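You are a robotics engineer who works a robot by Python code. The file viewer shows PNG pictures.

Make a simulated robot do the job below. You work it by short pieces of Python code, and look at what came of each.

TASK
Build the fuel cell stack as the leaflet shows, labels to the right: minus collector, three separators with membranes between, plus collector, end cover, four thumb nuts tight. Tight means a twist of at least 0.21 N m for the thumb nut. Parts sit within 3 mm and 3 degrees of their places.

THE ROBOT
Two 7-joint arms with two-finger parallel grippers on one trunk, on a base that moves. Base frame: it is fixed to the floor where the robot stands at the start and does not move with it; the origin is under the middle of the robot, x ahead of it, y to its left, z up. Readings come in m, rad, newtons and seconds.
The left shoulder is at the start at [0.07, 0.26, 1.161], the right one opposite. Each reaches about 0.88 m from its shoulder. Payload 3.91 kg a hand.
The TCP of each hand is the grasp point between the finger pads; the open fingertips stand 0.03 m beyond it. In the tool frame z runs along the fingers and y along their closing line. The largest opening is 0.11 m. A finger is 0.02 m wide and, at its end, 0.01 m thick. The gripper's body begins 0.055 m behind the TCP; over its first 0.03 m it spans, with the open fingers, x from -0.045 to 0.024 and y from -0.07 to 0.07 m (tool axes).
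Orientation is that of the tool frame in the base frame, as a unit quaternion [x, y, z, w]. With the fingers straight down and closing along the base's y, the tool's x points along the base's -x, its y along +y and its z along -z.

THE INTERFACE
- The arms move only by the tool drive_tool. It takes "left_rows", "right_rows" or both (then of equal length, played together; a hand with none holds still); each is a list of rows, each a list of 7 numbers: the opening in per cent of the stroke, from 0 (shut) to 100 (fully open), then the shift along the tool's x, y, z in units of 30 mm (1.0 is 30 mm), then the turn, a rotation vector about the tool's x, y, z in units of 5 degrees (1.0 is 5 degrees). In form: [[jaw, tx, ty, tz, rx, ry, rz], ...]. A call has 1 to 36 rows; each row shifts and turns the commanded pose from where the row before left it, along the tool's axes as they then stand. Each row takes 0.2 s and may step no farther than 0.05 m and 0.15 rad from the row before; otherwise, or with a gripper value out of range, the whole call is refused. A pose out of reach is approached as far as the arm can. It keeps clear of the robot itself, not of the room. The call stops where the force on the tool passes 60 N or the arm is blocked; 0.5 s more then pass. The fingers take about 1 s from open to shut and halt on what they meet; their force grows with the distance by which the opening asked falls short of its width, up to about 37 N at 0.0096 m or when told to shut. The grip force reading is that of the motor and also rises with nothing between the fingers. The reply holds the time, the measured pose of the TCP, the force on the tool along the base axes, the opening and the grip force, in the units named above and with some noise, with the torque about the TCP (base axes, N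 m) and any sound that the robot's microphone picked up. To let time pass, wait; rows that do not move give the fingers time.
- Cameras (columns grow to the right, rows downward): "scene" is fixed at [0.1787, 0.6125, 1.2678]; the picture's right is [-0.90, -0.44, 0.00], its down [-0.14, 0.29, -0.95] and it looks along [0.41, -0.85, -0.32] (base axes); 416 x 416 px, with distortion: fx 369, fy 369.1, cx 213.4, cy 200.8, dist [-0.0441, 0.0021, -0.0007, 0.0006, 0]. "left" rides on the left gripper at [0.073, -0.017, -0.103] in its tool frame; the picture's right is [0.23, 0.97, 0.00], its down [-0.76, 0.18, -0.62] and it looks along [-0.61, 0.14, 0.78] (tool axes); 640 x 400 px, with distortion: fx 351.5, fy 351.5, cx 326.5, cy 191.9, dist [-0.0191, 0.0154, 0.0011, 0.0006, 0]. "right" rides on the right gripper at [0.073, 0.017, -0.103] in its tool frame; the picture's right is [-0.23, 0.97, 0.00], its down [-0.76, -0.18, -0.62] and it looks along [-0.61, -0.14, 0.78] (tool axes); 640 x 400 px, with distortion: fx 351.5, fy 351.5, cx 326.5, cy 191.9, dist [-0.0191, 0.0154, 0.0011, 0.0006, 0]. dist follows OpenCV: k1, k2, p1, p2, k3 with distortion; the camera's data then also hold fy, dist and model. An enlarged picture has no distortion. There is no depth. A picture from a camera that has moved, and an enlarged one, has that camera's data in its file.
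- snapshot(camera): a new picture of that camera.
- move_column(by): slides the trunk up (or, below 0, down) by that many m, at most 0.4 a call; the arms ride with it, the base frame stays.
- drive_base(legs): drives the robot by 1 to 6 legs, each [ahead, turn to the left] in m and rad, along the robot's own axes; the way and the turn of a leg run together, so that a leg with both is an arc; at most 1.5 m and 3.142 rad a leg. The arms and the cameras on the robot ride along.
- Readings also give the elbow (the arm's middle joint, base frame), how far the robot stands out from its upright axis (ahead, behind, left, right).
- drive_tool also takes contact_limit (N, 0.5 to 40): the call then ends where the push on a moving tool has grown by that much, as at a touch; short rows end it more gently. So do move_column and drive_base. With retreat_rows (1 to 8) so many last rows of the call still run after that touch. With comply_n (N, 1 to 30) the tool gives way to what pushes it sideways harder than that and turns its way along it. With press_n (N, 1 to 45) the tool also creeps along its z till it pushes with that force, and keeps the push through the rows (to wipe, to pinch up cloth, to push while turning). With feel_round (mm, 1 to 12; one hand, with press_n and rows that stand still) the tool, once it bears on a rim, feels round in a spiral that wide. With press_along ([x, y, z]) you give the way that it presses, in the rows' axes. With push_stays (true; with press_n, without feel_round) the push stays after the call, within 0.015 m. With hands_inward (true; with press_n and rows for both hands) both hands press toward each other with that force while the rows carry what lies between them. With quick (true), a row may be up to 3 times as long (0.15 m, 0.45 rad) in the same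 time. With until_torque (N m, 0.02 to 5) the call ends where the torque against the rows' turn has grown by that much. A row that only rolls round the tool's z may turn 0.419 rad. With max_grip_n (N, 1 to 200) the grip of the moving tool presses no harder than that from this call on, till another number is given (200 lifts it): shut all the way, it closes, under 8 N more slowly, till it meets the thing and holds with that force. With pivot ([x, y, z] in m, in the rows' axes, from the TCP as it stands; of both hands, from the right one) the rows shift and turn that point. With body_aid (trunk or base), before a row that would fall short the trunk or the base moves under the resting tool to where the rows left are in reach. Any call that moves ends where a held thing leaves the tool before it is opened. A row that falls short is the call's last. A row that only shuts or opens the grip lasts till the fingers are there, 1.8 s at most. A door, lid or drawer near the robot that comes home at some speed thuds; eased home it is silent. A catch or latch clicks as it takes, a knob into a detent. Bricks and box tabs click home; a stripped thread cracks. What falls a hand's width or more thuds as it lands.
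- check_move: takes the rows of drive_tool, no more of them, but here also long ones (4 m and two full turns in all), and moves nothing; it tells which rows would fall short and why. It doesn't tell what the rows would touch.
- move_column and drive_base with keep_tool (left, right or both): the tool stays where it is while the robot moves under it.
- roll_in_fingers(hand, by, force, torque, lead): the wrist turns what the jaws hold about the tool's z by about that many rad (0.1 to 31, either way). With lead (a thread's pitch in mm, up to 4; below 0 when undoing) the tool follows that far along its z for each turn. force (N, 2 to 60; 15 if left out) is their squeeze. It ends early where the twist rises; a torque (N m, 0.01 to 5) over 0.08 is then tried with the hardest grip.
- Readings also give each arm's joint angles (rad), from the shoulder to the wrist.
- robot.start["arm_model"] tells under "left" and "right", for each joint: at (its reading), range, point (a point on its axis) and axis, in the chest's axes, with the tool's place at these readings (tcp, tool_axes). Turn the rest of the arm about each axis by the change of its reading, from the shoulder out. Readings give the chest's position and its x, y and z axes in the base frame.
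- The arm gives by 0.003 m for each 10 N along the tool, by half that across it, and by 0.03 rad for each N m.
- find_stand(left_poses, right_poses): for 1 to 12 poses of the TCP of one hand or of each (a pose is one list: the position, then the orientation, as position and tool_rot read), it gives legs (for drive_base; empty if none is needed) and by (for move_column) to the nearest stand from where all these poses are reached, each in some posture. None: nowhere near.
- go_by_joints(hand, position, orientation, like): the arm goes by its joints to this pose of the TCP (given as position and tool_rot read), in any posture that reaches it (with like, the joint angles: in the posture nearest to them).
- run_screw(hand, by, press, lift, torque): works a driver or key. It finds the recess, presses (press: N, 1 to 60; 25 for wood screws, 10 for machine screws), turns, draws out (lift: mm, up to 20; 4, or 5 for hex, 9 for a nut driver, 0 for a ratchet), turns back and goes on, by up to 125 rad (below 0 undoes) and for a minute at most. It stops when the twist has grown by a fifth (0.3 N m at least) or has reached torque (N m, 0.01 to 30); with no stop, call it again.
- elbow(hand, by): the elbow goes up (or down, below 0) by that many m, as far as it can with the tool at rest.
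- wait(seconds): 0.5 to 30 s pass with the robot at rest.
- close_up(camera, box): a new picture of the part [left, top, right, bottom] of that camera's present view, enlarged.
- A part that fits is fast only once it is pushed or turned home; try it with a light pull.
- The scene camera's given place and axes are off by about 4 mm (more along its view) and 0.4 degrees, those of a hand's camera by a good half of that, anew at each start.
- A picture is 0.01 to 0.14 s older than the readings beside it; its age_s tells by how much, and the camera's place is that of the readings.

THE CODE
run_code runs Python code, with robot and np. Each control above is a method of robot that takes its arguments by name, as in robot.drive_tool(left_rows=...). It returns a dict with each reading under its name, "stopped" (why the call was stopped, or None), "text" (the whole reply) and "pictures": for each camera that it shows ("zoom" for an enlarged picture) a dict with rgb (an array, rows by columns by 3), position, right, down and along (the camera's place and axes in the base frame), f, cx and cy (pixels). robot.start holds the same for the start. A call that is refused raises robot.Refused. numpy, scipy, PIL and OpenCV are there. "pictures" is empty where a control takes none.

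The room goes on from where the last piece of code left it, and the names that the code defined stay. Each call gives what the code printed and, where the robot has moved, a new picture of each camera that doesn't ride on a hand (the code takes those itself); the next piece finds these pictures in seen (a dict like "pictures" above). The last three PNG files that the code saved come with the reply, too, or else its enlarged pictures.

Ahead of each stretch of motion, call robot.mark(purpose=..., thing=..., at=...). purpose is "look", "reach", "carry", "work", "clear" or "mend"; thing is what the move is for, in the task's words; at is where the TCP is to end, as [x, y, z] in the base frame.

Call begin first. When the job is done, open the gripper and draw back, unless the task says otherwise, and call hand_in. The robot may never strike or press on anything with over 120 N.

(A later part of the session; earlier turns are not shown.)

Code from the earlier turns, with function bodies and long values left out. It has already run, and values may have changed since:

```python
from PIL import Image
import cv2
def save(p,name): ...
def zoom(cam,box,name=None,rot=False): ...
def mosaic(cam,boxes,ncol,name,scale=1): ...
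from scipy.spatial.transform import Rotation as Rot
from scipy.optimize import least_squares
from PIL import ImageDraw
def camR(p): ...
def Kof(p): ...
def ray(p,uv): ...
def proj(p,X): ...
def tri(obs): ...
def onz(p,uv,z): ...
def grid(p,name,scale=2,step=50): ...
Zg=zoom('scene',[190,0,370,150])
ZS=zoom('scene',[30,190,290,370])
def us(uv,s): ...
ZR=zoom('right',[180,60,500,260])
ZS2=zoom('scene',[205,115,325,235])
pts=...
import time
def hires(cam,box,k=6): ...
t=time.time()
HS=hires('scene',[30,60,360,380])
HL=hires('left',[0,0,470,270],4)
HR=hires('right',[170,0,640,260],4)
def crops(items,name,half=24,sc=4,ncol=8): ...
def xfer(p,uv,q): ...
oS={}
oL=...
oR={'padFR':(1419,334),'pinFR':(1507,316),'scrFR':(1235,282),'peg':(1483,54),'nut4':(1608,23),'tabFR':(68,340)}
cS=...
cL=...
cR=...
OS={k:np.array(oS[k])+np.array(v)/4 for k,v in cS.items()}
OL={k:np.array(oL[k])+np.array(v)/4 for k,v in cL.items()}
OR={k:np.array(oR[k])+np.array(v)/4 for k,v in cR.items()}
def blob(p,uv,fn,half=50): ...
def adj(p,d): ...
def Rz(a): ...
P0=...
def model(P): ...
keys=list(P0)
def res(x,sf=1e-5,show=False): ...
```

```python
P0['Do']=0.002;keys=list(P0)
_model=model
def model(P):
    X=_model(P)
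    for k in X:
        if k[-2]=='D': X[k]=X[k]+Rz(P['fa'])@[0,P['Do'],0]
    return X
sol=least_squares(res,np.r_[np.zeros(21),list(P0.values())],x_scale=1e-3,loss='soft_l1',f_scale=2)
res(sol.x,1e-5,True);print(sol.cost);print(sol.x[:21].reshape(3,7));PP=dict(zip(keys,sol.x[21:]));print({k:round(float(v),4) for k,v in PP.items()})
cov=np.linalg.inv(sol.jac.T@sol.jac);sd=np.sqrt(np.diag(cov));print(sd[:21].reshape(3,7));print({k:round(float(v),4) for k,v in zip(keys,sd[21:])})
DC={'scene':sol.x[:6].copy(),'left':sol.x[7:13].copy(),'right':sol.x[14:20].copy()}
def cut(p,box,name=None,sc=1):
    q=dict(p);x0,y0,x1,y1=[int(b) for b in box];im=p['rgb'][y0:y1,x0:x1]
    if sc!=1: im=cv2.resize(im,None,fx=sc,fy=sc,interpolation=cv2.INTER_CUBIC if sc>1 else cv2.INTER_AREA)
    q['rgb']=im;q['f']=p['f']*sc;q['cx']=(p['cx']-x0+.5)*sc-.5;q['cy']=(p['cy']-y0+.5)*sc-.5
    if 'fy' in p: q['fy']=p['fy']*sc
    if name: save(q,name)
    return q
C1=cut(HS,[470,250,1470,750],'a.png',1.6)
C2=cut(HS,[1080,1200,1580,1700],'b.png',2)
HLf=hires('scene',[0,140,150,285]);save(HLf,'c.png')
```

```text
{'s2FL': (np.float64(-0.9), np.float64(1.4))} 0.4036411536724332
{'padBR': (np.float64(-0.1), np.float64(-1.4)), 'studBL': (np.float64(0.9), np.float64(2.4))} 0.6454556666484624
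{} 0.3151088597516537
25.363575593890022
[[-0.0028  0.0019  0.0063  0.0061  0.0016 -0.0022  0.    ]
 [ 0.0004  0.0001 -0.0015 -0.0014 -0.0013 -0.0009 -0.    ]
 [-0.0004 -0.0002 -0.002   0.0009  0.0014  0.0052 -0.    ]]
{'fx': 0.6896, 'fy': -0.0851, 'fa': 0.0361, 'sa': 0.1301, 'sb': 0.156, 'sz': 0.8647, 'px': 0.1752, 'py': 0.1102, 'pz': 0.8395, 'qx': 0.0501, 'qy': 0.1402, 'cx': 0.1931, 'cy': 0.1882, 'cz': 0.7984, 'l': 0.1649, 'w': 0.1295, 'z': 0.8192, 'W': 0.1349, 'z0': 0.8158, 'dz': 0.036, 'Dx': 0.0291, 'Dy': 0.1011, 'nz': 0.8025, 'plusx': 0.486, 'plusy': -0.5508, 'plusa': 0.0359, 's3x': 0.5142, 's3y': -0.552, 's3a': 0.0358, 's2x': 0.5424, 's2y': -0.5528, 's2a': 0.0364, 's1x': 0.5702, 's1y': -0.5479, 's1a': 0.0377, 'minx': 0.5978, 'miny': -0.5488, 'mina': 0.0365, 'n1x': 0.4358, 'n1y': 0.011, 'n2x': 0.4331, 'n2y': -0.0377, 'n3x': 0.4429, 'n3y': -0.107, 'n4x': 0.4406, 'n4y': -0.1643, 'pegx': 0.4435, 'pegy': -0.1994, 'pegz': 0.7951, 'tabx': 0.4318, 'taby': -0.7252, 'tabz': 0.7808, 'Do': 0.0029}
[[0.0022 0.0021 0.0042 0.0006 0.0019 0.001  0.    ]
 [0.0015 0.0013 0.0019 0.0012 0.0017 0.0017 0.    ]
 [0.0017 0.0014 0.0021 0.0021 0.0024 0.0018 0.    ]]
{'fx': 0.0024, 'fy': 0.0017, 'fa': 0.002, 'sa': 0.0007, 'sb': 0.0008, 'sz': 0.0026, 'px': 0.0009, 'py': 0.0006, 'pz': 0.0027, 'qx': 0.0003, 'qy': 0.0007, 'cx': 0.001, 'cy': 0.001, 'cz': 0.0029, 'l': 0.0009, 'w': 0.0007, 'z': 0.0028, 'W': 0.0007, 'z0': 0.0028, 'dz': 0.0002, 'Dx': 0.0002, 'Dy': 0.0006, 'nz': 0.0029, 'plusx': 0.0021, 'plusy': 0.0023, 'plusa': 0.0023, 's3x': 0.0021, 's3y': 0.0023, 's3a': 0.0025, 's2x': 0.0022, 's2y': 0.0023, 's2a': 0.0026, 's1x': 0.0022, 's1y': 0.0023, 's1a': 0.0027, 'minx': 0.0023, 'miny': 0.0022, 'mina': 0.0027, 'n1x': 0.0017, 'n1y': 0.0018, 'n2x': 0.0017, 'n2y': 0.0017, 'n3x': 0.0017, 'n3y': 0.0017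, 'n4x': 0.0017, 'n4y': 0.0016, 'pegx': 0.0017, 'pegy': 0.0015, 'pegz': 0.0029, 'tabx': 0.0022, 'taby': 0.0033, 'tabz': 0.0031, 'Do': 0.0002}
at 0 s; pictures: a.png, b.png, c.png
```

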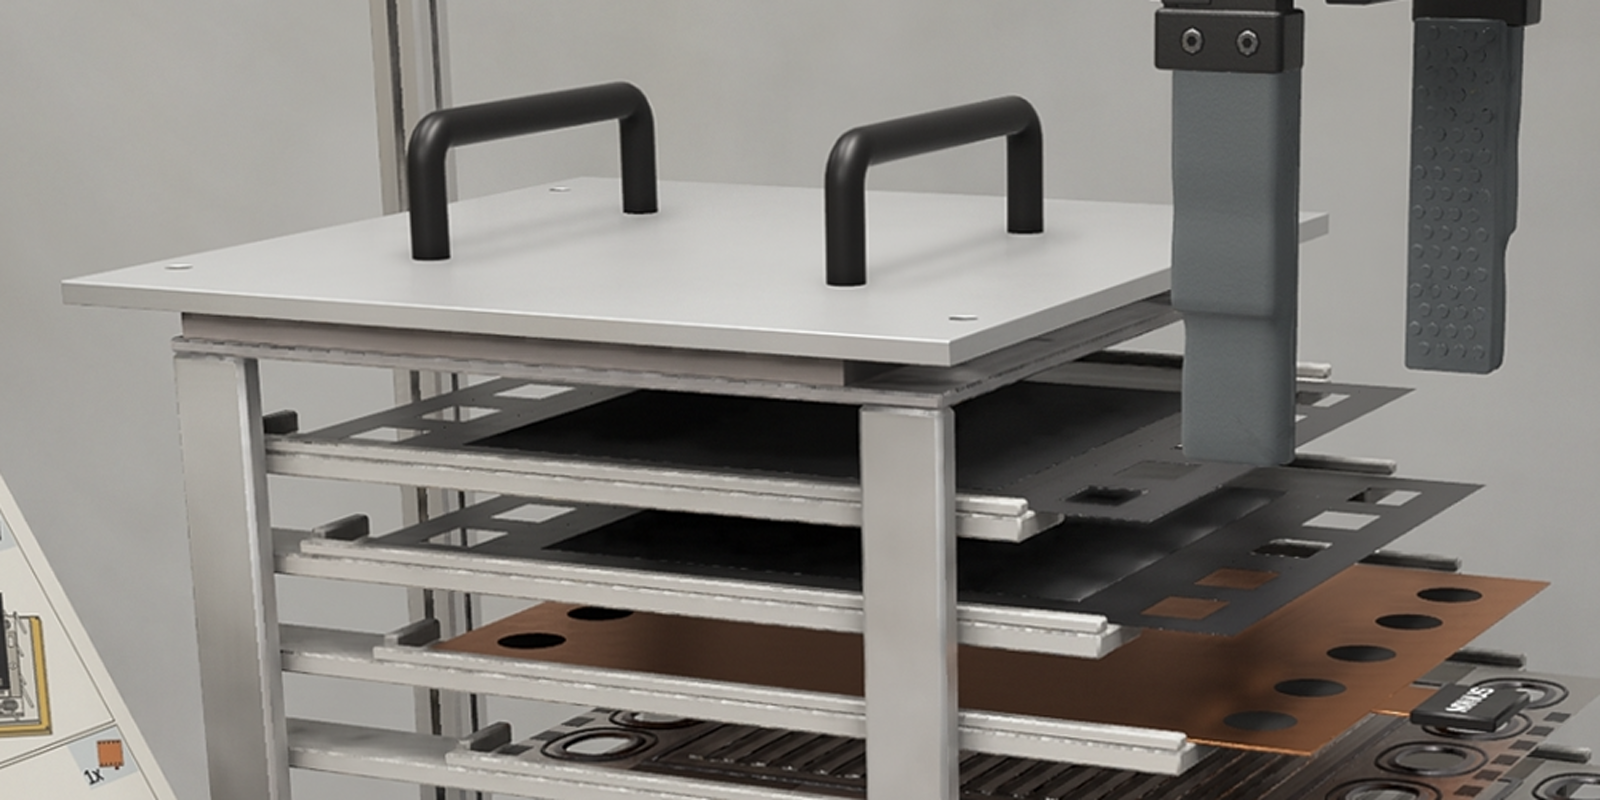

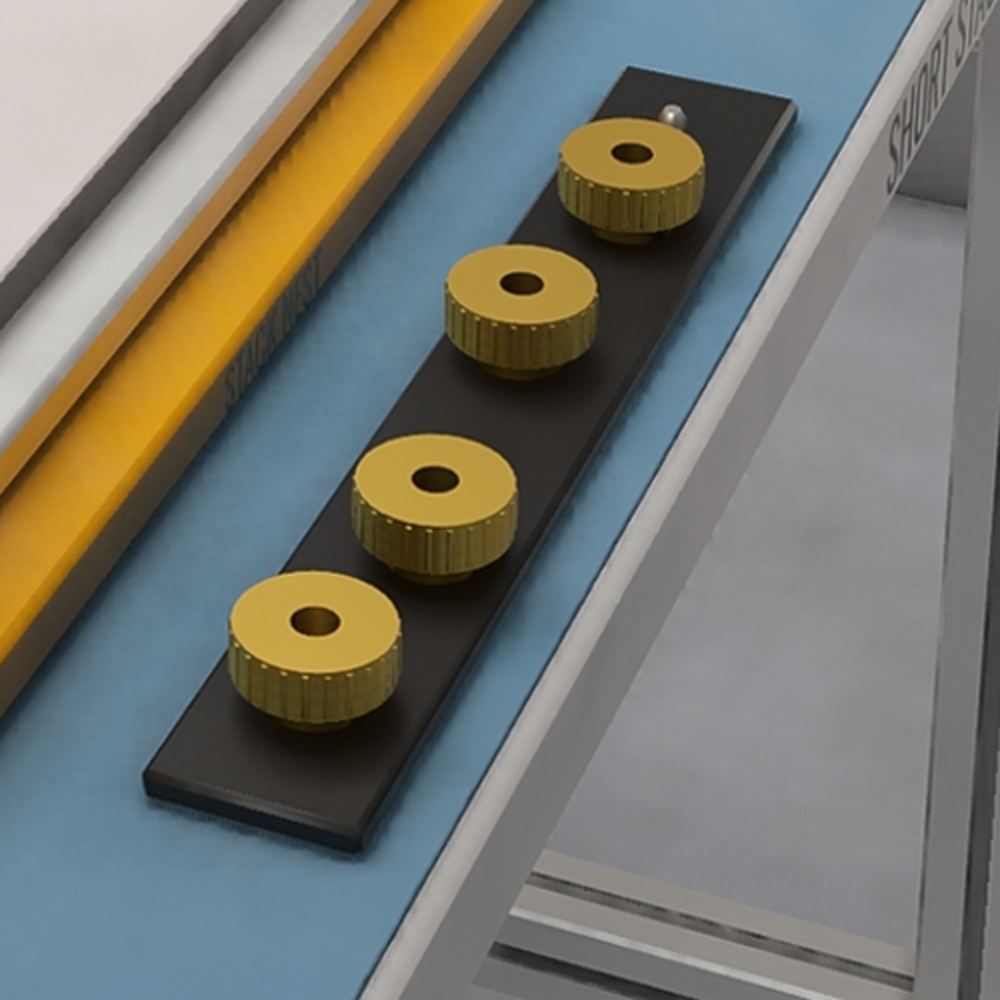

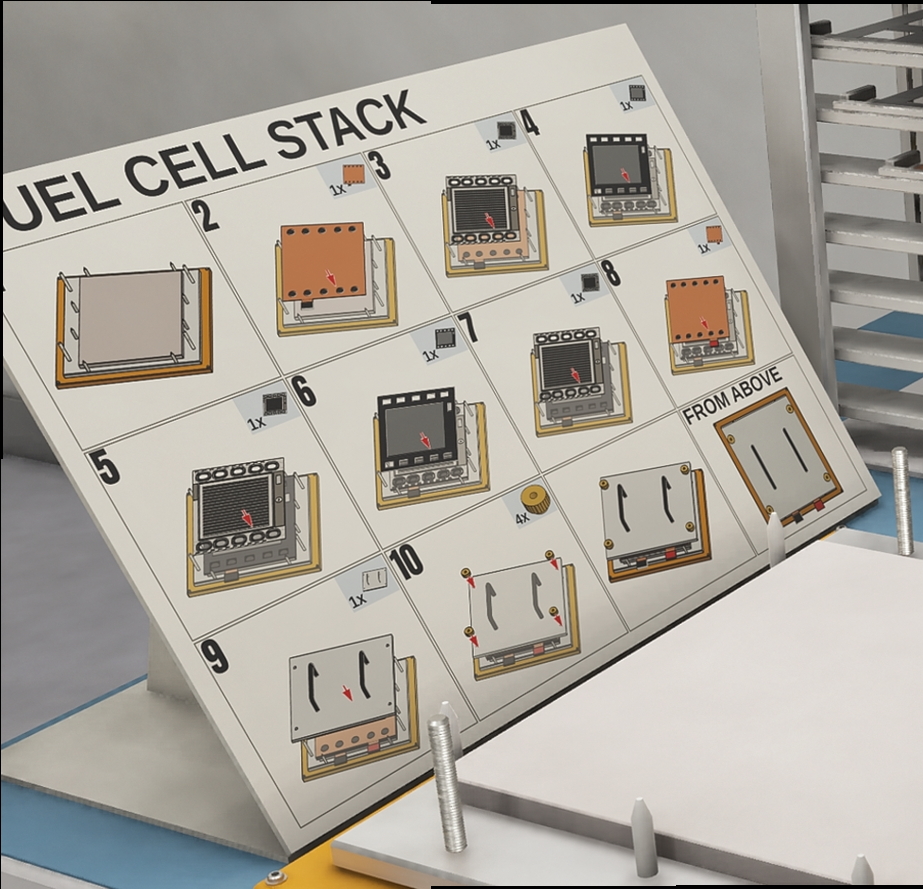

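```python
def cor(p,cam=None): return adj(p,DC[cam or p['cam']])
c1=cor(C1)
def rc(x):
    c=np.array([x[0],x[1],x[2]]);R=Rz(x[3]);a,b=x[4],x[5]
    X=[c+R@v for v in ([.156,.13,0],[-.156,.13,0],[.156,-.13,0],[a,b,0],[-a,b,0],[-a,-b,0],[a,-b,0],[x[6],x[7],0],[x[6],-x[7],0],[-x[6],x[7],0],[-x[6],-x[7],0])]
    return (proj(c1,X)-[(178,266),(962,317),(560,188),(62,281),(948,343),(1327,213),(540,177),(431,257),(641,210),(846,282),(1025,231)]).ravel()
s=least_squares(rc,[.85,-.55,1.1,.03,.17,.17,.08,.06]);print(s.x,s.fun.round(1));COV=s.x
FA=PP['fa'];RF=Rz(FA);CF=np.array([PP['fx'],PP['fy'],0])
def toF(X): return RF.T@(np.array(X)-CF)
def frF(X): return RF@np.array(X,float)+CF
def onplane(p,uv,X0,n):
    o,v=ray(p,uv);return o+v*np.dot(X0-o,n)/np.dot(v,n)
def ony(p,uv,y): return toF(onplane(p,uv,frF([0,y,0]),RF[:,1]))
def onx(p,uv,x): return toF(onplane(p,uv,frF([x,0,0]),RF[:,0]))
print('cover F',toF(COV[:3]))
for i,n in enumerate(['plus','s3','s2','s1','min']): print(n,toF([PP[n+'x'],PP[n+'y'],PP['z0']+i*PP['dz']]))
print('table',toF([PP['tabx'],PP['taby'],PP['tabz']]),[toF([PP['n%dx'%i],PP['n%dy'%i],PP['nz']]) for i in range(1,5)])
cc=toF(COV[:3])
print('cover thick',ony(c1,(948,343),cc[1]+COV[5]),ony(c1,(948,365),cc[1]+COV[5]))
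print('handle top/bottom',onx(c1,(940,111),cc[0]-COV[6]),onx(c1,(940,149),cc[0]-COV[6]),onx(c1,(530,96),cc[0]+COV[6]),onx(c1,(530,131),cc[0]+COV[6]))
z=PP['z0']+4*.036
print('min BL',toF(onz(c1,(428,647),z)),'FL',toF(onz(c1,(1311,753),z)),'FR',toF(onz(c1,(1550,582),z)))
for k,(a,b) in enumerate([((1228,635),(1484,485)),((1150,522),(1415,388))]): print('mem',toF(onz(c1,a,z+.036*(k+1))),toF(onz(c1,b,z+.036*(k+1))))
print('rail end L',toF(onz(c1,(1180,757),z)),toF(onz(c1,(1205,745),z)),'R',toF(onz(c1,(1460,570),z)))
print('rail',[ony(c1,u,-.31) for u in [(1180,757),(1180,776),(1184,735),(1184,750)]])
print('post',[ony(c1,u,-.305) for u in [(862,408),(945,408),(175,355),(240,360)]])
lf=cor(HLf);print('leaflet',toF(onz(lf,(289,858),.783)),toF(onz(lf,(881,495),.783)))
yy=toF(onz(lf,(881,495),.783))[1];print(ony(lf,(625,24),yy))
c2=cor(C2);print('strip',[toF(onz(c2,u,.786)) for u in [(143,778),(362,835),(797,101),(627,68)]])
print('nut dia',np.linalg.norm(onz(c2,(229,622),.8025)-onz(c2,(402,622),.8025)),np.linalg.norm(onz(c2,(290,622),.8025)-onz(c2,(341,622),.8025)))
X=onz(c2,(312,674),.8025);print(onplane(c2,(312,723),X,c2['along']*[1,1,0]))
```

```text
[ 0.8873 -0.551   1.0884  0.039   0.1768  0.169   0.0855  0.0755] [-1.   0.6 -5.   0.1 -5.1  1.  -1.1 -3.5 15.5 -4.8 -2.3  2.7 21.   0.2 -4.9  1.  -6.7  1.3 -5.   1.6 -5.5  1.2]
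cover F [ 0.1808 -0.4727  1.0884]
plus [-0.2203 -0.458   0.8158]
s3 [-0.1921 -0.4602  0.8518]
s2 [-0.164  -0.4621  0.8878]
s1 [-0.136  -0.4582  0.9238]
min [-0.1085 -0.4601  0.9598]
table [-0.2807 -0.6304  0.7808] [array([-0.2502,  0.1052,  0.8025]), array([-0.2546,  0.0567,  0.8025]), array([-0.2474, -0.013 ,  0.8025]), array([-0.2518, -0.0701,  0.8025])]
cover thick [ 0.0087 -0.3036  1.0866] [ 0.0088 -0.3036  1.0797]
handle top/bottom [ 0.0953 -0.479   1.1401] [ 0.0953 -0.4786  1.1266] [ 0.2662 -0.4736  1.14  ] [ 0.2662 -0.4724  1.1271]
min BL [ 0.2316 -0.3321  0.9598] FL [-0.1088 -0.3242  0.9598] FR [-0.1085 -0.5935  0.9598]
mem [-0.0797 -0.3242  0.9958] [-0.081  -0.5919  0.9958]
mem [-0.0552 -0.3174  1.0318] [-0.0529 -0.5892  1.0318]
rail end L [-0.072  -0.303   0.9598] [-0.074  -0.3197  0.9598] R [-0.0701 -0.6     0.9598]
rail [array([-0.0692, -0.31  ,  0.9577]), array([-0.0693, -0.31  ,  0.9514]), array([-0.0706, -0.31  ,  0.9652]), array([-0.0706, -0.31  ,  0.9602])]
post [array([ 0.0405, -0.305 ,  1.0636]), array([ 0.0107, -0.305 ,  1.0656]), array([ 0.3116, -0.305 ,  1.0636]), array([ 0.2838, -0.305 ,  1.0636])]
leaflet [0.2196 0.16   0.783 ] [ 0.2217 -0.2656  0.783 ]
[ 0.3727 -0.2656  1.0438]
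strip [array([-0.2314,  0.1362,  0.786 ]), array([-0.2705,  0.1351,  0.786 ]), array([-0.2699, -0.1342,  0.786 ]), array([-0.2314, -0.1335,  0.786 ])]
nut dia 0.02980349120433391 0.008786000239967328
[0.4302 0.0248 0.7926]
at 0 s; pictures: none, as the robot has not moved
```

```python
AM=robot.start['arm_model']
def rod(a,t):
    K=np.array([[0,-a[2],a[1]],[a[2],0,-a[0]],[-a[1],a[0],0]]);return np.eye(3)+np.sin(t)*K+(1-np.cos(t))*K@K
AMn={h:dict(at=np.array(m['at']),P=np.array(m['point']),A=np.array(m['axis'])/np.linalg.norm(m['axis'],axis=1)[:,None],rng=np.array(m['range']),tcp=np.array(m['tcp']),T=np.array(m['tool_axes']).T) for h,m in AM.items()}
def fk(h,q):
    m=AMn[h];R=np.eye(3);t=np.zeros(3);Ps=[];As=[]
    for i in range(7):
        Ps.append(R@m['P'][i]+t);As.append(R@m['A'][i])
        Ri=rod(m['A'][i],q[i]-m['at'][i]);t=t+R@(m['P'][i]-Ri@m['P'][i]);R=R@Ri
    return R@m['tcp']+t,R@m['T'],np.array(Ps),np.array(As)
def ik(h,p,R,q0,it=100,centre=0.05):
    m=AMn[h];q=np.array(q0,float);lo,hi=m['rng'].T;mid=(lo+hi)/2;hw=(hi-lo)/2
    for k in range(it):
        t,Rq,Ps,As=fk(h,q);e=np.r_[p-t,.3*Rot.from_matrix(R@Rq.T).as_rotvec()]
        J=np.r_[np.cross(As,t-Ps).T,.3*As.T];Ji=J.T@np.linalg.inv(J@J.T+1e-4*np.eye(6))
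        dq=Ji@e+(np.eye(7)-Ji@J)@(-((q-mid)/hw)**5)*(centre if k<it-10 else 0)
        n=np.abs(dq).max();q=np.clip(q+dq*min(1,.3/max(n,1e-9)),lo,hi)
        if n<1e-5:break
    t,Rq,Ps,As=fk(h,q);return q,float(np.linalg.norm(np.r_[p-t,.3*Rot.from_matrix(R@Rq.T).as_rotvec()])),Ps,float(np.min(hw-np.abs(q-mid)))
CH=np.array(robot.start['chest position'])
def Rflat(pitch=0,yaw=0,roll=0):
    return Rz(FA+yaw)@Rot.from_rotvec([0,pitch,0]).as_matrix()@Rot.from_rotvec([roll,0,0]).as_matrix()@np.array([[0,0,1.],[1,0,0],[0,1,0]])
rng=np.random.default_rng(0)
def sols(h,p,R,ch=CH,n=30):
    out=[];lo,hi=AMn[h]['rng'].T
    for i in range(n):
        q,e,Ps,mg=ik(h,np.array(p)-ch,R,rng.uniform(lo,hi),150,.2)
        if e<1e-3 and not any(np.abs(q-o[0]).max()<.4 for o in out): out.append((q,Ps[3]+ch,mg))
    return sorted(out,key=lambda o:-o[2])
for nm,p,R in [('grasp min',frF([-.1,-.46,.96]),Rflat()),('out min',frF([-.42,-.46,.965]),Rflat()),('mid',frF([-.42,-.15,.965]),Rflat()),('out plus',frF([-.53,-.46,.86]),Rflat()),('place',frF([-.16,0,.86]),Rflat(.12)),('rel',frF([-.19,0,.85]),Rflat(.7))]:
    print(nm,p)
    for o in sols('right',p,R)[:4]: print('   ',o[0].round(2),o[1].round(2),round(o[2],2))
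```

```text
grasp min [ 0.6063 -0.5484  0.96  ]
    [ 0.27  0.4   0.7   1.67 -0.86 -0.3   2.08] [ 0.18 -0.43  0.84] 0.6
    [ 0.03  1.02 -0.08  1.72  0.04 -0.14  2.58] [ 0.11 -0.58  0.96] 0.42
    [ 1.39 -0.01  1.84  1.69  0.72 -1.83 -0.98] [ 0.44 -0.29  1.08] 0.18
out min [ 0.2865 -0.56    0.965 ]
    [-0.55  0.3   1.33  2.22 -0.96  0.22  2.51] [-0.11 -0.4   0.86] 0.3
    [ 1.78  2.4  -2.4   2.22  0.35  0.24  2.6 ] [-0.18 -0.53  1.09] 0.16
mid [ 0.2753 -0.2502  0.965 ]
out plus [ 0.1765 -0.5639  0.86  ]
    [-0.72  0.12  1.33  1.91 -1.03  0.58  2.09] [-0.17 -0.34  0.88] 0.43
place [ 0.5297 -0.0909  0.86  ]
    [ 0.08  0.06 -0.83  2.    0.9  -0.49  1.3 ] [ 0.12 -0.26  0.79] 0.46
    [ 1.24  0.26 -1.98  1.99 -0.96 -1.96 -1.83] [ 0.42 -0.33  1.03] 0.05
rel [ 0.4997 -0.092   0.85  ]
    [ 1.03  0.45 -1.78  2.17  0.59 -1.69  2.72] [ 0.37 -0.4   0.98] 0.28
    [ 1.76 -0.2  -2.41  2.15 -1.42 -0.93 -0.6 ] [ 0.43 -0.17  1.21] 0.05
at 0 s; pictures: none, as the robot has not moved
```

```python
from scipy.spatial.transform import Slerp
def dense(W,ds=.03,da=.1):
    out=[]
    for (p0,R0),(p1,R1) in zip(W[:-1],W[1:]):
        rv=Rot.from_matrix(R0.T@R1).as_rotvec();n=max(1,int(np.ceil(max(np.linalg.norm(p1-p0)/ds,np.linalg.norm(rv)/da))))
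        out+=[(p0+(p1-p0)*k/n,R0@Rot.from_rotvec(rv*k/n).as_matrix()) for k in range(1,n+1)]
    return out
def follow(h,W,q,ch,verbose=False):
    rep=[]
    for a,b in zip(W[:-1],W[1:]):
        em,mm=0,9
        for p,R in dense([a,b],.05,.15):
            q,e,Ps,mg=ik(h,p-ch,R,q,25,.15);em=max(em,e);mm=min(mm,mg)
        rep.append((round(em,3),round(mm,2)))
        if verbose: print(b[0].round(3),q.round(2),(Ps[3]+ch).round(2),rep[-1])
    return rep,q
q0=np.array(robot.start['right_joint angles']);Rd=Rot.from_quat([0,1,0,0]).as_matrix()
def cyc(x,z):
    return [(frF([x-.06,-.46,z]),Rflat()),(frF([x+.005,-.46,z]),Rflat()),(frF([x-.315,-.46,z+.005]),Rflat()),(frF([x-.315,-.14,.9]),Rflat()),(frF([-.17,0,.88]),Rflat(.1)),(frF([-.165,0,.86]),Rflat(.12)),(frF([-.19,0,.85]),Rflat(.7)),(frF([-.3,-.1,.92]),Rflat(.3))]
for bx in (-.08,-.14,-.18):
  for dz in (0,.08,.15):
    ch=CH+[bx,0,dz];W=[(np.array([.35+bx,-.475,1.22+dz]),Rd)]+cyc(-.1085,.96)+cyc(-.053,1.032)[:4]+cyc(-.22,.816)[:5]
    rep,q=follow('right',W,q0,ch);print(bx,dz,' '.join('%.2f'%m if e<.002 else 'X%.3f'%e for e,m in rep))
```

```text
-0.08 0 0.14 0.31 0.35 X0.017 0.06 0.46 0.05 0.04 0.06 0.81 0.30 X0.002 0.13 0.86 0.53 X0.032 X0.028
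-0.08 0.08 0.17 0.53 0.53 0.22 0.30 0.44 0.46 0.24 0.26 0.91 0.43 0.21 0.38 0.84 0.57 0.13 0.22
-0.08 0.15 0.18 0.72 0.68 0.32 0.38 0.39 0.42 0.45 0.46 0.89 0.59 0.36 0.51 0.71 0.62 0.22 0.33
-0.14 0 X0.205 X0.284 X0.228 0.04 0.16 0.47 0.47 0.11 0.25 0.79 0.41 0.12 0.25 0.85 0.57 X0.027 X0.005
-0.14 0.08 X0.326 X0.382 X0.340 X0.869 X1.112 X1.132 X0.591 X0.407 X0.381 X0.437 X0.404 X0.277 X0.442 X0.483 X0.452 X0.372 X0.490
-0.14 0.15 X0.433 X0.486 X0.448 X0.910 X1.150 X1.171 X0.663 X0.441 X0.421 X0.472 X0.439 X0.365 X0.531 X0.570 X0.541 X0.460 X0.556
-0.18 0 X0.255 X0.335 X0.277 0.13 0.25 0.46 0.42 0.34 0.37 0.61 0.45 0.21 0.34 0.85 0.60 X0.010 0.04
-0.18 0.08 X0.360 X0.423 X0.377 X0.868 X1.138 X1.158 X0.583 X0.458 X0.423 X0.436 X0.249 X0.528 X0.507 X0.510 X0.482 X0.516 X0.604
-0.18 0.15 X0.467 X0.512 X0.482 X0.913 X1.174 X1.196 X0.673 X0.468 X0.457 X0.475 X0.445 X0.381 X0.555 X0.599 X0.566 X0.449 X0.586
at 0 s; pictures: none, as the robot has not moved
```

```python
def torows(p,R,poses,jaw):
    rows=[];jaw=np.broadcast_to(jaw,(len(poses),))
    for (p1,R1),j in zip(poses,jaw):
        rows.append([float(j)]+list(map(float,R.T@(p1-p)/.03))+list(map(float,np.degrees(Rot.from_matrix(R.T@R1).as_rotvec())/5)));p,R=p1,R1
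    return rows
print(robot.start['right_position'],robot.start['right_tool_rot'])
r=robot.snapshot(camera='scene');print(r.keys(),r['text'])
sh=np.array([.1,0,-.16])
p0=np.array(robot.start['right_position']);Rr0=Rot.from_quat(robot.start['right_tool_rot']).as_matrix()
for c in (cyc(-.1085,.96)+cyc(-.053,1.032)[:4],cyc(-.22,.816)):
    W=[(p+sh,R) for p,R in c]
    r=robot.check_move(right_rows=torows(p0,Rr0,W,20));print(r['text'])
```

```text
[0.3496, -0.4749, 1.2199] [0.0, 1.0, 0.0, 0.001]
dict_keys(['stopped', 'text', 'taken', 'pictures']) taken
every row is in reach
every row is in reach
at 0 s; pictures: scene
```

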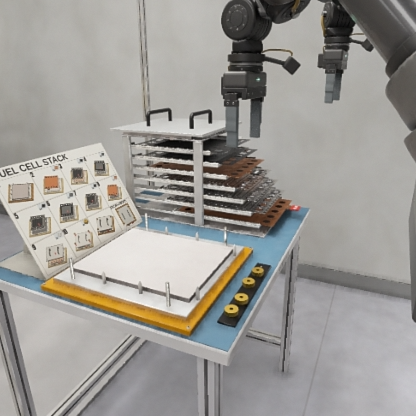

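```python
for sh in ([0,0,-.16],[0,0,-.22],[0.05,0,-.18]):
    for c in (cyc(-.1085,.96)+cyc(-.053,1.032)[:4],cyc(-.22,.816)):
        W=[(p+sh,R) for p,R in c]
        r=robot.check_move(right_rows=torows(p0,Rr0,W,20));print(sh,r['text'])
for bx,dz in ((0,.16),(0,.22),(-.05,.18),(-.1,.16)):
    ch=CH+[bx,0,dz];W=cyc(-.1085,.96)+cyc(-.053,1.032)[:4]+cyc(-.22,.816)[:5]
    q=ik('right',W[0][0]-ch,W[0][1],[0.27,0.4,0.7,1.67,-0.86,-0.3,2.08])[0]
    rep,q=follow('right',W,q,ch,bx in(0,-.1) and dz!=.16 or bx==-.1);print(bx,dz,' '.join('%.2f'%m if e<.002 else 'X%.3f'%e for e,m in rep))
```

```text
[0, 0, -0.16] every row is in reach
[0, 0, -0.16] every row is in reach
[0, 0, -0.22] every row is in reach
[0, 0, -0.22] every row is in reach
[0.05, 0, -0.18] every row is in reach
[0.05, 0, -0.18] every row is in reach
0 0.16 0.71 0.55 0.23 0.38 0.42 0.45 0.34 0.34 0.79 0.53 0.28 0.48 0.83 0.49 0.10 0.16
[ 0.603 -0.549  0.96 ] [ 0.22  0.36  0.6   1.01 -0.72  0.24  1.58] [ 0.17 -0.41  1.05] (0.0, 0.73)
[ 0.283 -0.56   0.965] [-0.52  0.22  0.97  1.57 -0.88  0.51  1.8 ] [-0.09 -0.37  1.06] (0.0, 0.58)
[ 0.271 -0.24   0.9  ] [-0.75 -0.12  0.13  1.78 -0.25  0.53  1.45] [-0.16 -0.22  1.09] (0.0, 0.27)
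[ 0.52  -0.091  0.88 ] [-0.05 -0.05 -0.58  1.34  0.55  0.15  1.64] [ 0.08 -0.22  1.  ] (0.0, 0.34)
[ 0.525 -0.091  0.86 ] [-0.01 -0.05 -0.61  1.24  0.59  0.16  1.7 ] [ 0.09 -0.22  1.  ] (0.0, 0.35)
[ 0.5   -0.092  0.85 ] [ 0.04  0.06 -0.75  1.57  0.66 -0.73  1.65] [ 0.11 -0.26  1.  ] (0.0, 0.39)
[ 0.393 -0.196  0.92 ] [-0.3   0.37 -0.79  1.95  0.79 -0.26  1.66] [-0.02 -0.38  1.03] (0.0, 0.55)
[ 0.593 -0.549  1.032] [ 0.01  0.64  0.12  1.41 -0.16  0.18  2.18] [ 0.1  -0.49  1.08] (0.0, 0.55)
[ 0.658 -0.547  1.032] [ 0.25  0.52  0.21  1.17 -0.36  0.18  1.97] [ 0.18 -0.46  1.08] (0.0, 0.93)
[ 0.338 -0.558  1.037] [-0.45  0.24  0.99  1.81 -0.84  0.29  2.02] [-0.07 -0.37  1.05] (0.0, 0.62)
[ 0.327 -0.238  0.9  ] [-0.64 -0.07  0.06  1.77 -0.14  0.43  1.49] [-0.13 -0.24  1.06] (0.0, 0.3)
[ 0.426 -0.555  0.816] [-0.07  0.47  0.25  0.7  -0.42  0.9   1.72] [ 0.08 -0.44  1.05] (0.0, 0.44)
[ 0.491 -0.553  0.816] [ 0.17  0.49  0.1   0.44 -0.37  0.97  1.73] [ 0.16 -0.44  1.06] (0.0, 0.4)
[ 0.172 -0.564  0.821] [-0.53  0.46  0.47  0.74 -0.75  1.24  1.47] [-0.07 -0.44  1.08] (0.0, 0.59)
[ 0.16  -0.244  0.9  ] [-0.93 -0.21  0.33  1.73 -0.56  0.76  1.32] [-0.21 -0.19  1.13] (0.0, 0.19)
[ 0.52  -0.091  0.88 ] [-0.04 -0.04 -0.61  1.34  0.58  0.14  1.66] [ 0.08 -0.23  1.  ] (0.0, 0.23)
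0 0.22 0.73 0.58 0.27 0.34 0.35 0.39 0.55 0.55 0.93 0.62 0.30 0.44 0.40 0.59 0.19 0.23
-0.05 0.18 0.74 0.59 0.29 0.37 0.38 0.41 0.49 0.49 0.91 0.61 0.33 0.49 0.59 0.60 0.21 0.30
[ 0.603 -0.549  0.96 ] [ 0.5   0.4   0.52  0.81 -0.68  0.14  1.53] [ 0.16 -0.42  1.03] (0.0, 0.76)
[ 0.283 -0.56   0.965] [-0.33  0.26  0.94  1.72 -0.86  0.23  1.95] [-0.13 -0.38  0.98] (0.0, 0.61)
[ 0.271 -0.24   0.9  ] [-0.59 -0.03 -0.    1.97 -0.05  0.2   1.54] [-0.22 -0.25  0.99] (0.0, 0.33)
[ 0.52  -0.091  0.88 ] [ 0.18 -0.04 -0.61  1.3   0.56 -0.06  1.68] [ 0.06 -0.23  0.96] (0.0, 0.36)
[ 0.525 -0.091  0.86 ] [ 0.22 -0.04 -0.64  1.21  0.58 -0.04  1.75] [ 0.07 -0.23  0.96] (0.0, 0.36)
[ 0.5   -0.092  0.85 ] [ 0.28  0.04 -0.7   1.49  0.53 -0.9   1.73] [ 0.1  -0.25  0.96] (0.0, 0.4)
[ 0.393 -0.196  0.92 ] [-0.06  0.36 -0.74  1.99  0.72 -0.54  1.65] [-0.03 -0.37  0.96] (0.0, 0.52)
[ 0.593 -0.549  1.032] [ 0.36  0.54  0.21  1.2  -0.42  0.05  2.  ] [ 0.11 -0.46  1.03] (0.0, 0.53)
[ 0.658 -0.547  1.032] [ 0.62  0.48  0.22  0.84 -0.5   0.11  1.78] [ 0.19 -0.44  1.07] (0.0, 0.81)
[ 0.338 -0.558  1.037] [-0.21  0.33  0.92  1.87 -0.86  0.02  2.12] [-0.09 -0.4   0.98] (0.0, 0.61)
[ 0.327 -0.238  0.9  ] [-0.45 -0.01 -0.04  1.9  -0.01  0.12  1.55] [-0.17 -0.26  0.97] (0.0, 0.37)
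[ 0.426 -0.555  0.816] [ 0.05  0.47  0.26  0.87 -0.39  0.64  1.79] [ 0.02 -0.44  0.99] (0.0, 0.51)
[ 0.491 -0.553  0.816] [ 0.32  0.49  0.15  0.52 -0.44  0.72  1.7 ] [ 0.1  -0.44  1.02] (0.0, 0.49)
[ 0.172 -0.564  0.821] [-0.49  0.32  0.76  1.19 -0.81  0.76  1.61] [-0.18 -0.4   1.  ] (0.0, 0.66)
[ 0.16  -0.244  0.9  ] [-0.87 -0.12  0.12  2.02 -0.22  0.42  1.5 ] [-0.3  -0.22  1.05] (0.0, 0.25)
[ 0.52  -0.091  0.88 ] [ 0.19 -0.02 -0.64  1.3   0.58 -0.07  1.71] [ 0.07 -0.23  0.96] (0.0, 0.37)
-0.1 0.16 0.76 0.61 0.33 0.36 0.36 0.40 0.52 0.53 0.81 0.61 0.37 0.51 0.49 0.66 0.25 0.37
at 0 s; pictures: scene
```

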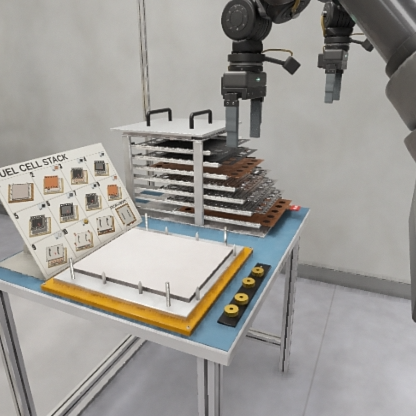

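```python
ST=dict(robot.start)
def meas(h,r=None):
    r=r or ST;return np.array(r[h+'_position']),Rot.from_quat(r[h+'_tool_rot']).as_matrix()
CMD={h:meas(h) for h in('left','right')};JAW={'left':100.,'right':100.}
def flatang(R):
    e=Rot.from_matrix(RF.T@R@np.array([[0,0,1.],[1,0,0],[0,1,0]]).T).as_euler('ZYX');return e
def rep(r,hs=('right',)):
    ST.update({k:v for k,v in r.items() if k!='pictures'})
    print('t',r.get('time'),'stopped:',r['stopped'],{k:v for k,v in r.items() if k not in robot.start})
    for h in hs:
        p,R=meas(h);print(h,'F',toF(p),'err',(p-CMD[h][0]).round(4),Rot.from_matrix(R@CMD[h][1].T).as_rotvec().round(3),'f',ST[h+'_contact_force'],'m',ST[h+'_moment'],'w',ST[h+'_width'],ST[h+'_grasp_force'],'q',ST[h+'_joint angles'])
    return r
def smooth(W,v=.04,w=.12,blend=.04,ease=2):
    # W: list of (p,R); returns poses on a blended path with eased speed
    L=[max(np.linalg.norm(b[0]-a[0])/v,Rot.from_matrix(a[1].T@b[1]).magnitude()/w,1e-6) for a,b in zip(W[:-1],W[1:])]
    T=np.r_[0,np.cumsum(L)];sl=Slerp(T,Rot.from_matrix([x[1] for x in W]));Ps=np.array([x[0] for x in W])
    lin=lambda t:np.array([np.interp(t,T,Ps[:,i]) for i in range(3)])
    bl=np.broadcast_to(blend,(max(len(W)-2,0),))
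    def pos(t):
        for i in range(1,len(W)-1):
            b=min(bl[i-1]/v,L[i-1]/2,L[i]/2)
            if b>0 and abs(t-T[i])<b:
                s=(t-T[i]+b)/(2*b);return (1-s)**2*lin(T[i]-b)+2*s*(1-s)*Ps[i]+s*s*lin(T[i]+b)
        return lin(t)
    n=1
    while True:
        sp=np.minimum(1,np.minimum(np.arange(1,n+1),np.arange(n,0,-1))/(ease+1))
        if sp.sum()>=T[-1]:break
        n+=1
    ts=np.clip(np.cumsum(sp)/sp.sum()*T[-1],0,T[-1])
    return [(pos(t),sl(t).as_matrix()) for t in ts]
def play(h,poses,jaw=None,**kw):
    jaw=JAW[h] if jaw is None else jaw
    rows=torows(*CMD[h],poses,jaw);assert len(rows)<=36,len(rows)
    r=robot.drive_tool(**{h+'_rows':rows},**kw);CMD[h]=poses[-1];JAW[h]=rows[-1][0];rep(r,(h,))
    if r['stopped']: CMD[h]=meas(h)
    return r
def go(h,W,jaw=None,v=.04,w=.12,blend=.04,ease=2,hold=0,**kw):
    poses=smooth([CMD[h]]+list(W),v,w,blend,ease);return play(h,poses+[poses[-1]]*hold,jaw,**kw)
def pct(w): return 100*w/.11
def mark(purpose,thing,at): robot.mark(purpose=purpose,thing=thing,at=[round(float(a),4) for a in at])
pre=frF([-.1085-.03-.025,-.460,.960])
mark('reach','minus collector',frF([-.1035,-.460,.960]))
r=rep(robot.move_column(by=.18,keep_tool='right'),('left','right'));print(r['text'])
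CMD={h:meas(h) for h in('left','right')}
W=[(frF([-.26,-.455,.99]),Rflat(.15)),(pre,Rflat())]
poses=smooth([CMD['right']]+W);print(len(poses),robot.check_move(right_rows=torows(*CMD['right'],poses,20))['text'])
```

```text
t 3.1 stopped: None {}
left F [-0.2381  0.0177  1.3431] err [ 0.0004 -0.0007  0.1782] [0. 0. 0.] f [0.6, -0.2, -0.3] m [-0.03, -0.03, 0.01] w 0.1099 0.1 q [2.473, -0.225, -1.99, 1.414, -1.044, 0.963, -2.998]
right F [-0.3544 -0.3762  1.2188] err [-0.0006  0.001  -0.0011] [0. 0. 0.] f [0.2, 0.8, -0.1] m [0.0, -0.02, 0.01] w 0.1102 0.0 q [-0.173, 2.143, 0.202, 2.241, -1.197, 0.431, 2.433]
time: 3.1
left_position: [0.451, -0.076, 1.3431]
left_tool_rot: [-0.001, 1.0, 0.0, -0.001]
left_contact_force: [0.6, -0.2, -0.3]
left_moment: [-0.03, -0.03, 0.01]
left_width: 0.1099
left_grasp_force: 0.1
left_joint angles: [2.473, -0.225, -1.99, 1.414, -1.044, 0.963, -2.998]
left_elbow: [0.3063, 0.1457, 1.6155]
right_position: [0.349, -0.4739, 1.2188]
right_tool_rot: [0.0, 1.0, 0.0, 0.001]
right_contact_force: [0.2, 0.8, -0.1]
right_moment: [0.0, -0.02, 0.01]
right_width: 0.1102
right_grasp_force: 0.0
right_joint angles: [-0.173, 2.143, 0.202, 2.241, -1.197, 0.431, 2.433]
right_elbow: [0.1345, -0.5742, 1.5435]
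trunk travel left (down, up): [-0.851, 0.089]
robot x, y, heading: [0.0003, -0.0015, 0.005]
stands out: [0.498, 0.284, 0.328, 0.659]
chest position: [0.0001, 0.0002, 1.3418]
chest axes: [[1.0, 0.0, 0.0], [0.0, 1.0, 0.0003], [0.0, -0.0003, 1.0]]
22 every row is in reach
at 3 s; pictures: scene
```

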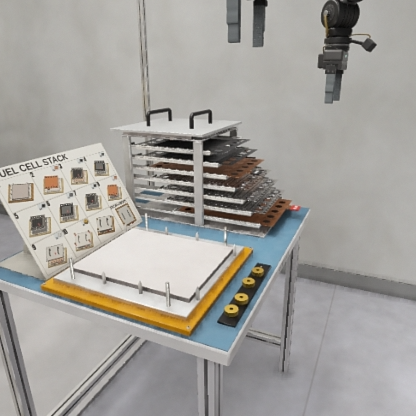

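```python
zg=cor(Zg,'scene');pl=np.array(robot.start['left_position'])
for u in [(385,800),(521,780),(388,727),(523,712),(396,612)]: print('body',onplane(zg,us(u,3),pl+[-.024,0,0],np.array([1,0,0.]))-pl)
for u in [(317,1128),(331,1127),(313,1022),(333,1020),(310,852),(334,850),(323,811),(337,808)]: print('finger',onplane(zg,us(u,3),pl+[-.01,0,0],np.array([1,0,0.]))-pl)
r=play('right',poses,np.linspace(100,pct(.02),len(poses)+1)[1:])
HR1=hires('right',[160,0,480,260],3);save(HR1,'a.png')
Image.open('a.png').rotate(90,expand=True).save('a.png')
HS1=hires('scene',[200,110,330,240]);save(HS1,'b.png')
save(robot.snapshot(camera='left')['pictures']['left'],'c.png')
```

```text
body [-0.024  0.056  0.056]
body [-0.024  -0.0547  0.0553]
body [-0.024   0.0552  0.074 ]
body [-0.024  -0.0539  0.0745]
body [-0.024   0.0516  0.1018]
finger [-0.01    0.0641 -0.0291]
finger [-0.01    0.0541 -0.0305]
finger [-0.01    0.0681 -0.0002]
finger [-0.01    0.0542 -0.0015]
finger [-0.01    0.072   0.0437]
finger [-0.01    0.0558  0.043 ]
finger [-0.01    0.0638  0.0534]
finger [-0.01    0.0543  0.0535]
t 7.9 stopped: None {"right joints allow a turn about the tool's z of": [0.0, -6.109]}
right F [-0.1645 -0.4576  0.9597] err [-0.0011  0.0023 -0.0003] [-0.002  0.002  0.004] f [-0.2, -0.1, 0.7] m [-0.04, -0.01, 0.01] w 0.02 0.1 q [0.529, 1.1, -1.63, 1.312, 1.1, -0.082, 2.964]
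at 8 s; pictures: scene, a.png, b.png, c.png
```

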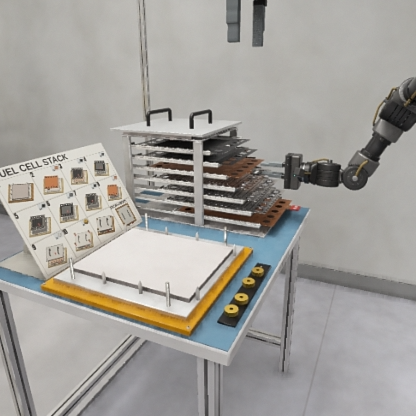

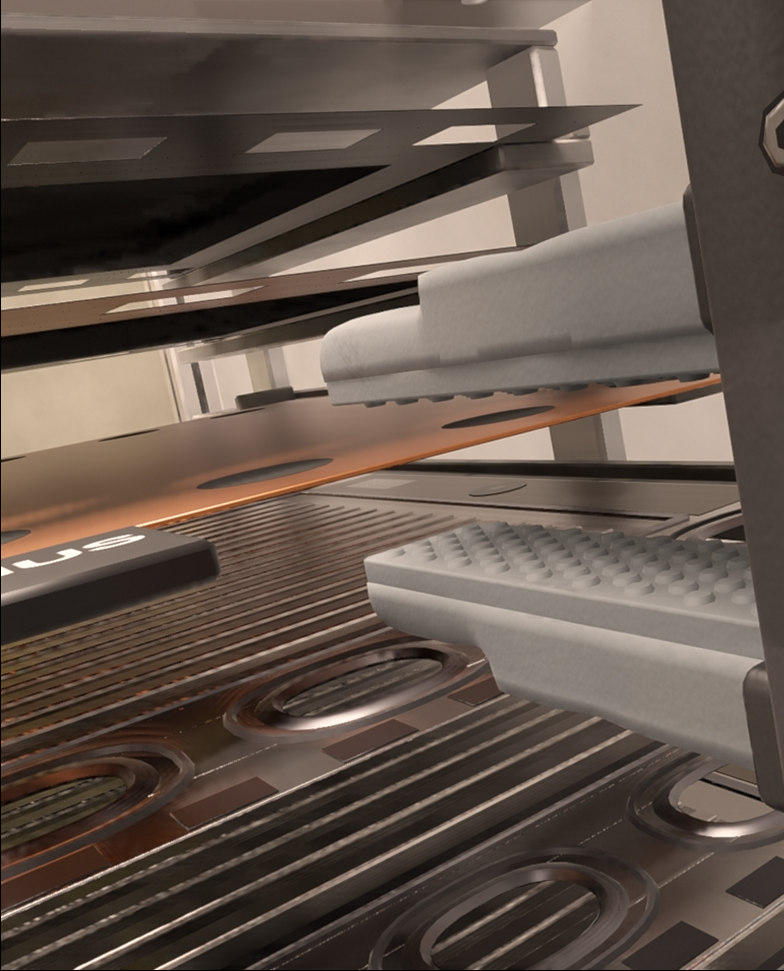

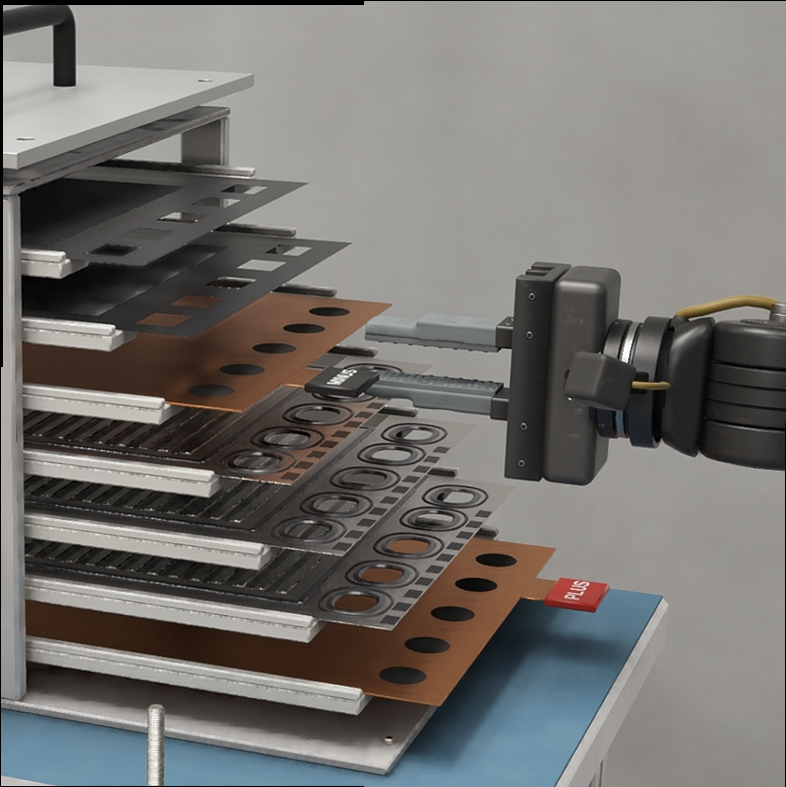

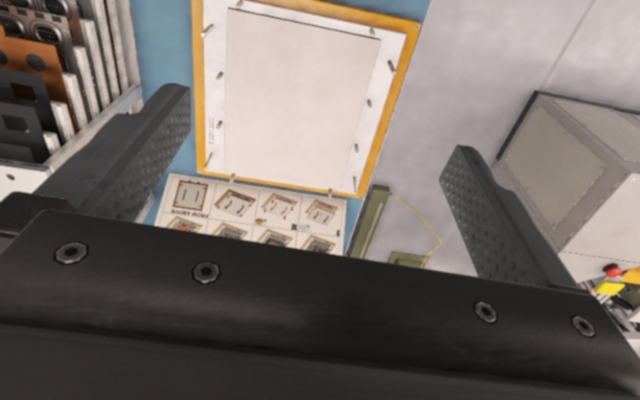

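```python
def unrot(p,uv): return (p['rgb'].shape[1]-1-uv[1],uv[0])
h1=cor(HR1)
for u in [(180,519),(300,487),(500,433),(700,378)]: print('min',onx(h1,unrot(h1,u),-.1085))
for u in [(100,882),(300,790),(480,706)]: print('s1',onx(h1,unrot(h1,u),-.136))
p,R=meas('right')
for u in [(332,403),(366,581),(366,560)]: print('finger',R.T@(onplane(h1,unrot(h1,u),p+R@[.01,0,0],R[:,0])-p))
print('dot3',toF(onz(h1,unrot(h1,(265,474)),.96)),onx(h1,unrot(h1,(265,474)),-.1085+.029))
HL1=hires('left',[150,0,440,270],4);Image.fromarray(HL1['rgb']).rotate(180).save('a.png')
H=hires('left',[150,165,355,270],6);Image.fromarray(H['rgb']).rotate(180).save('b.png')
HL2=hires('left',[0,0,150,200],4);save(HL2,'c.png')
```

```text
min [-0.1085 -0.4304  0.9577]
min [-0.1085 -0.4496  0.9578]
min [-0.1085 -0.4889  0.9583]
min [-0.1085 -0.5411  0.9592]
s1 [-0.136  -0.404   0.9221]
s1 [-0.136  -0.4294  0.9224]
s1 [-0.136  -0.4583  0.9231]
finger [0.01   0.0114 0.0338]
finger [ 0.01   -0.0146  0.0349]
finger [ 0.01   -0.0114  0.0335]
dot3 [-0.0975 -0.4487  0.96  ] [-0.0795 -0.4556  0.9581]
at 8 s; pictures: a.png, b.png, c.png
```

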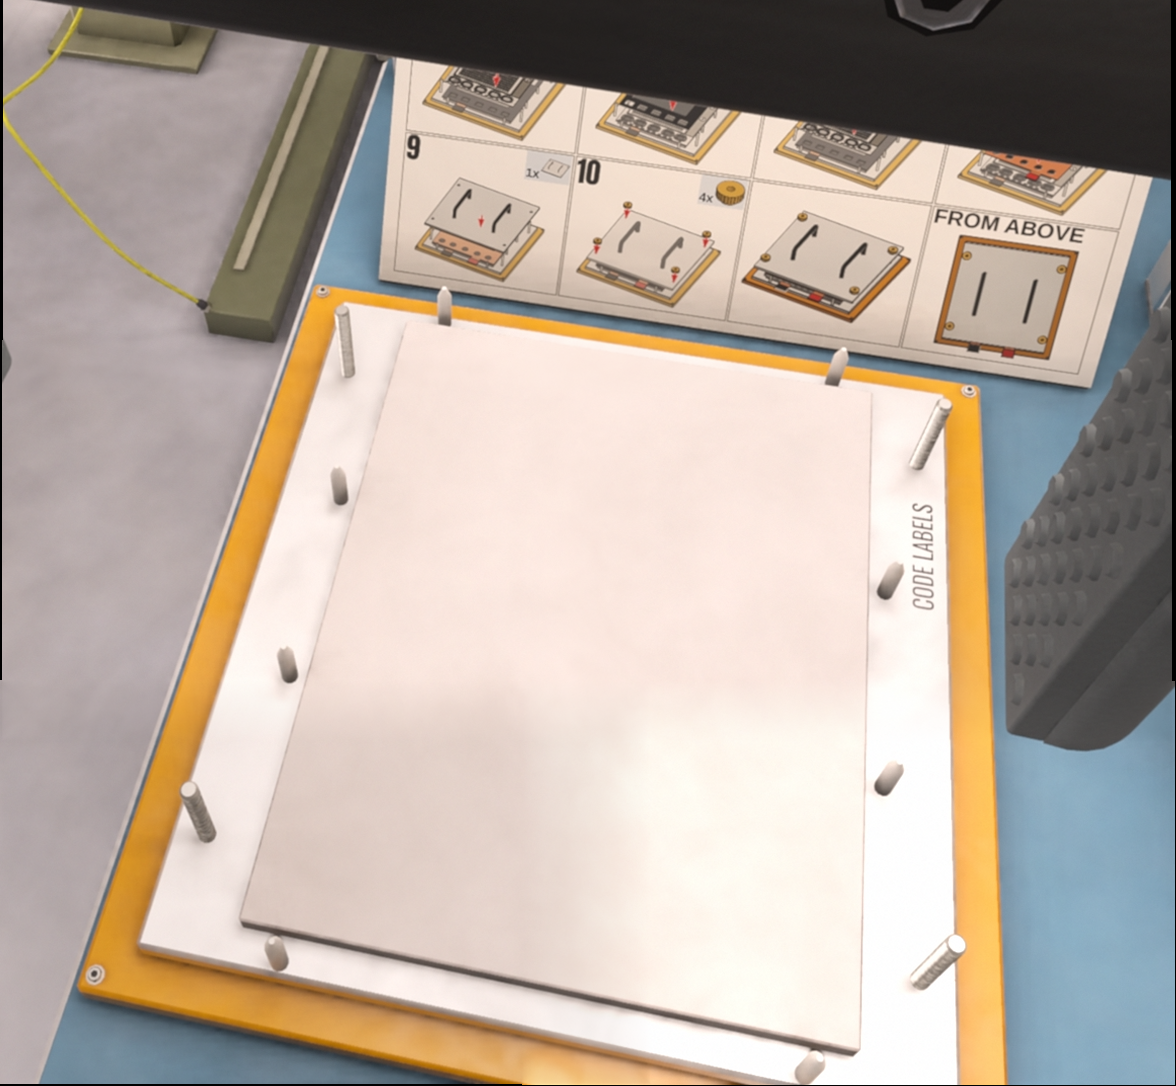

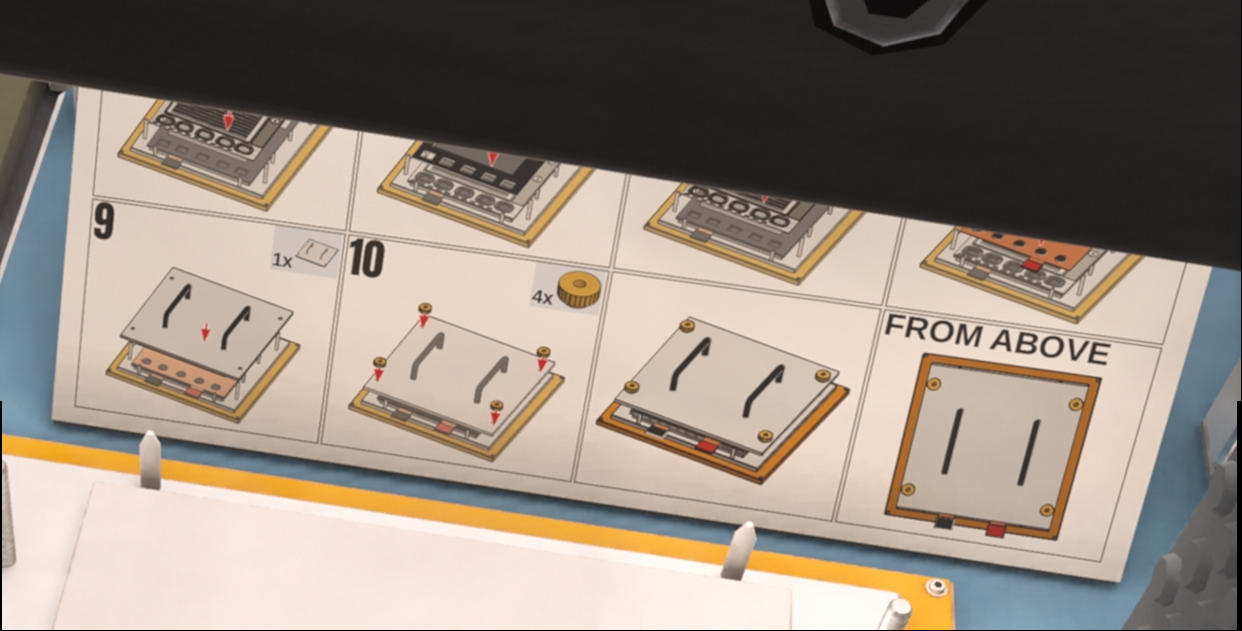

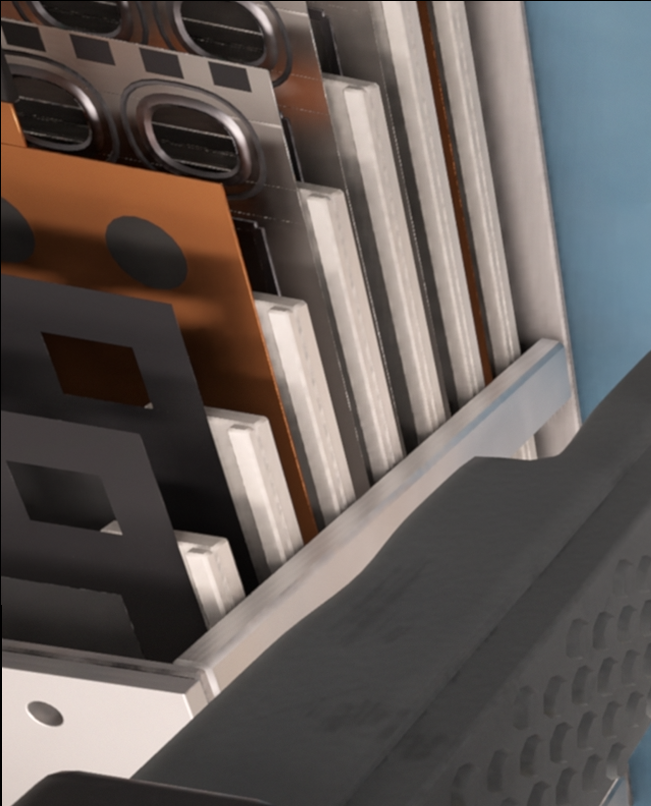

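```python
X=model(PP);l1=cor(HL1);l2=cor(HL2)
k1=['studFR','studFL','studBL','studBR','pinFR','pinFL','pinBL','pinBR','pinL1','pinL2','pinR1','pinR2','scrFL','scrBL','scrBR','padFR','padFL']
o1={k:proj(l1,X[k])[0] for k in k1};o2={k:proj(l2,X[k])[0] for k in ['minFL','s1FL']}
crops([(k,l1,v) for k,v in o1.items()]+[(k,l2,v) for k,v in o2.items()],'a.png',half=16,sc=6)
c,st=blob(HL2,(146,251),lambda im:(im[...,0]-im[...,2])<0.45*im[...,0]+4,60);print(c,proj(l2,X['minD1']),st)
```

```text
[145.8948 252.5238] [[152.3321 255.076 ]] [  19   25   82   74 4183]
at 8 s; pictures: a.png
```

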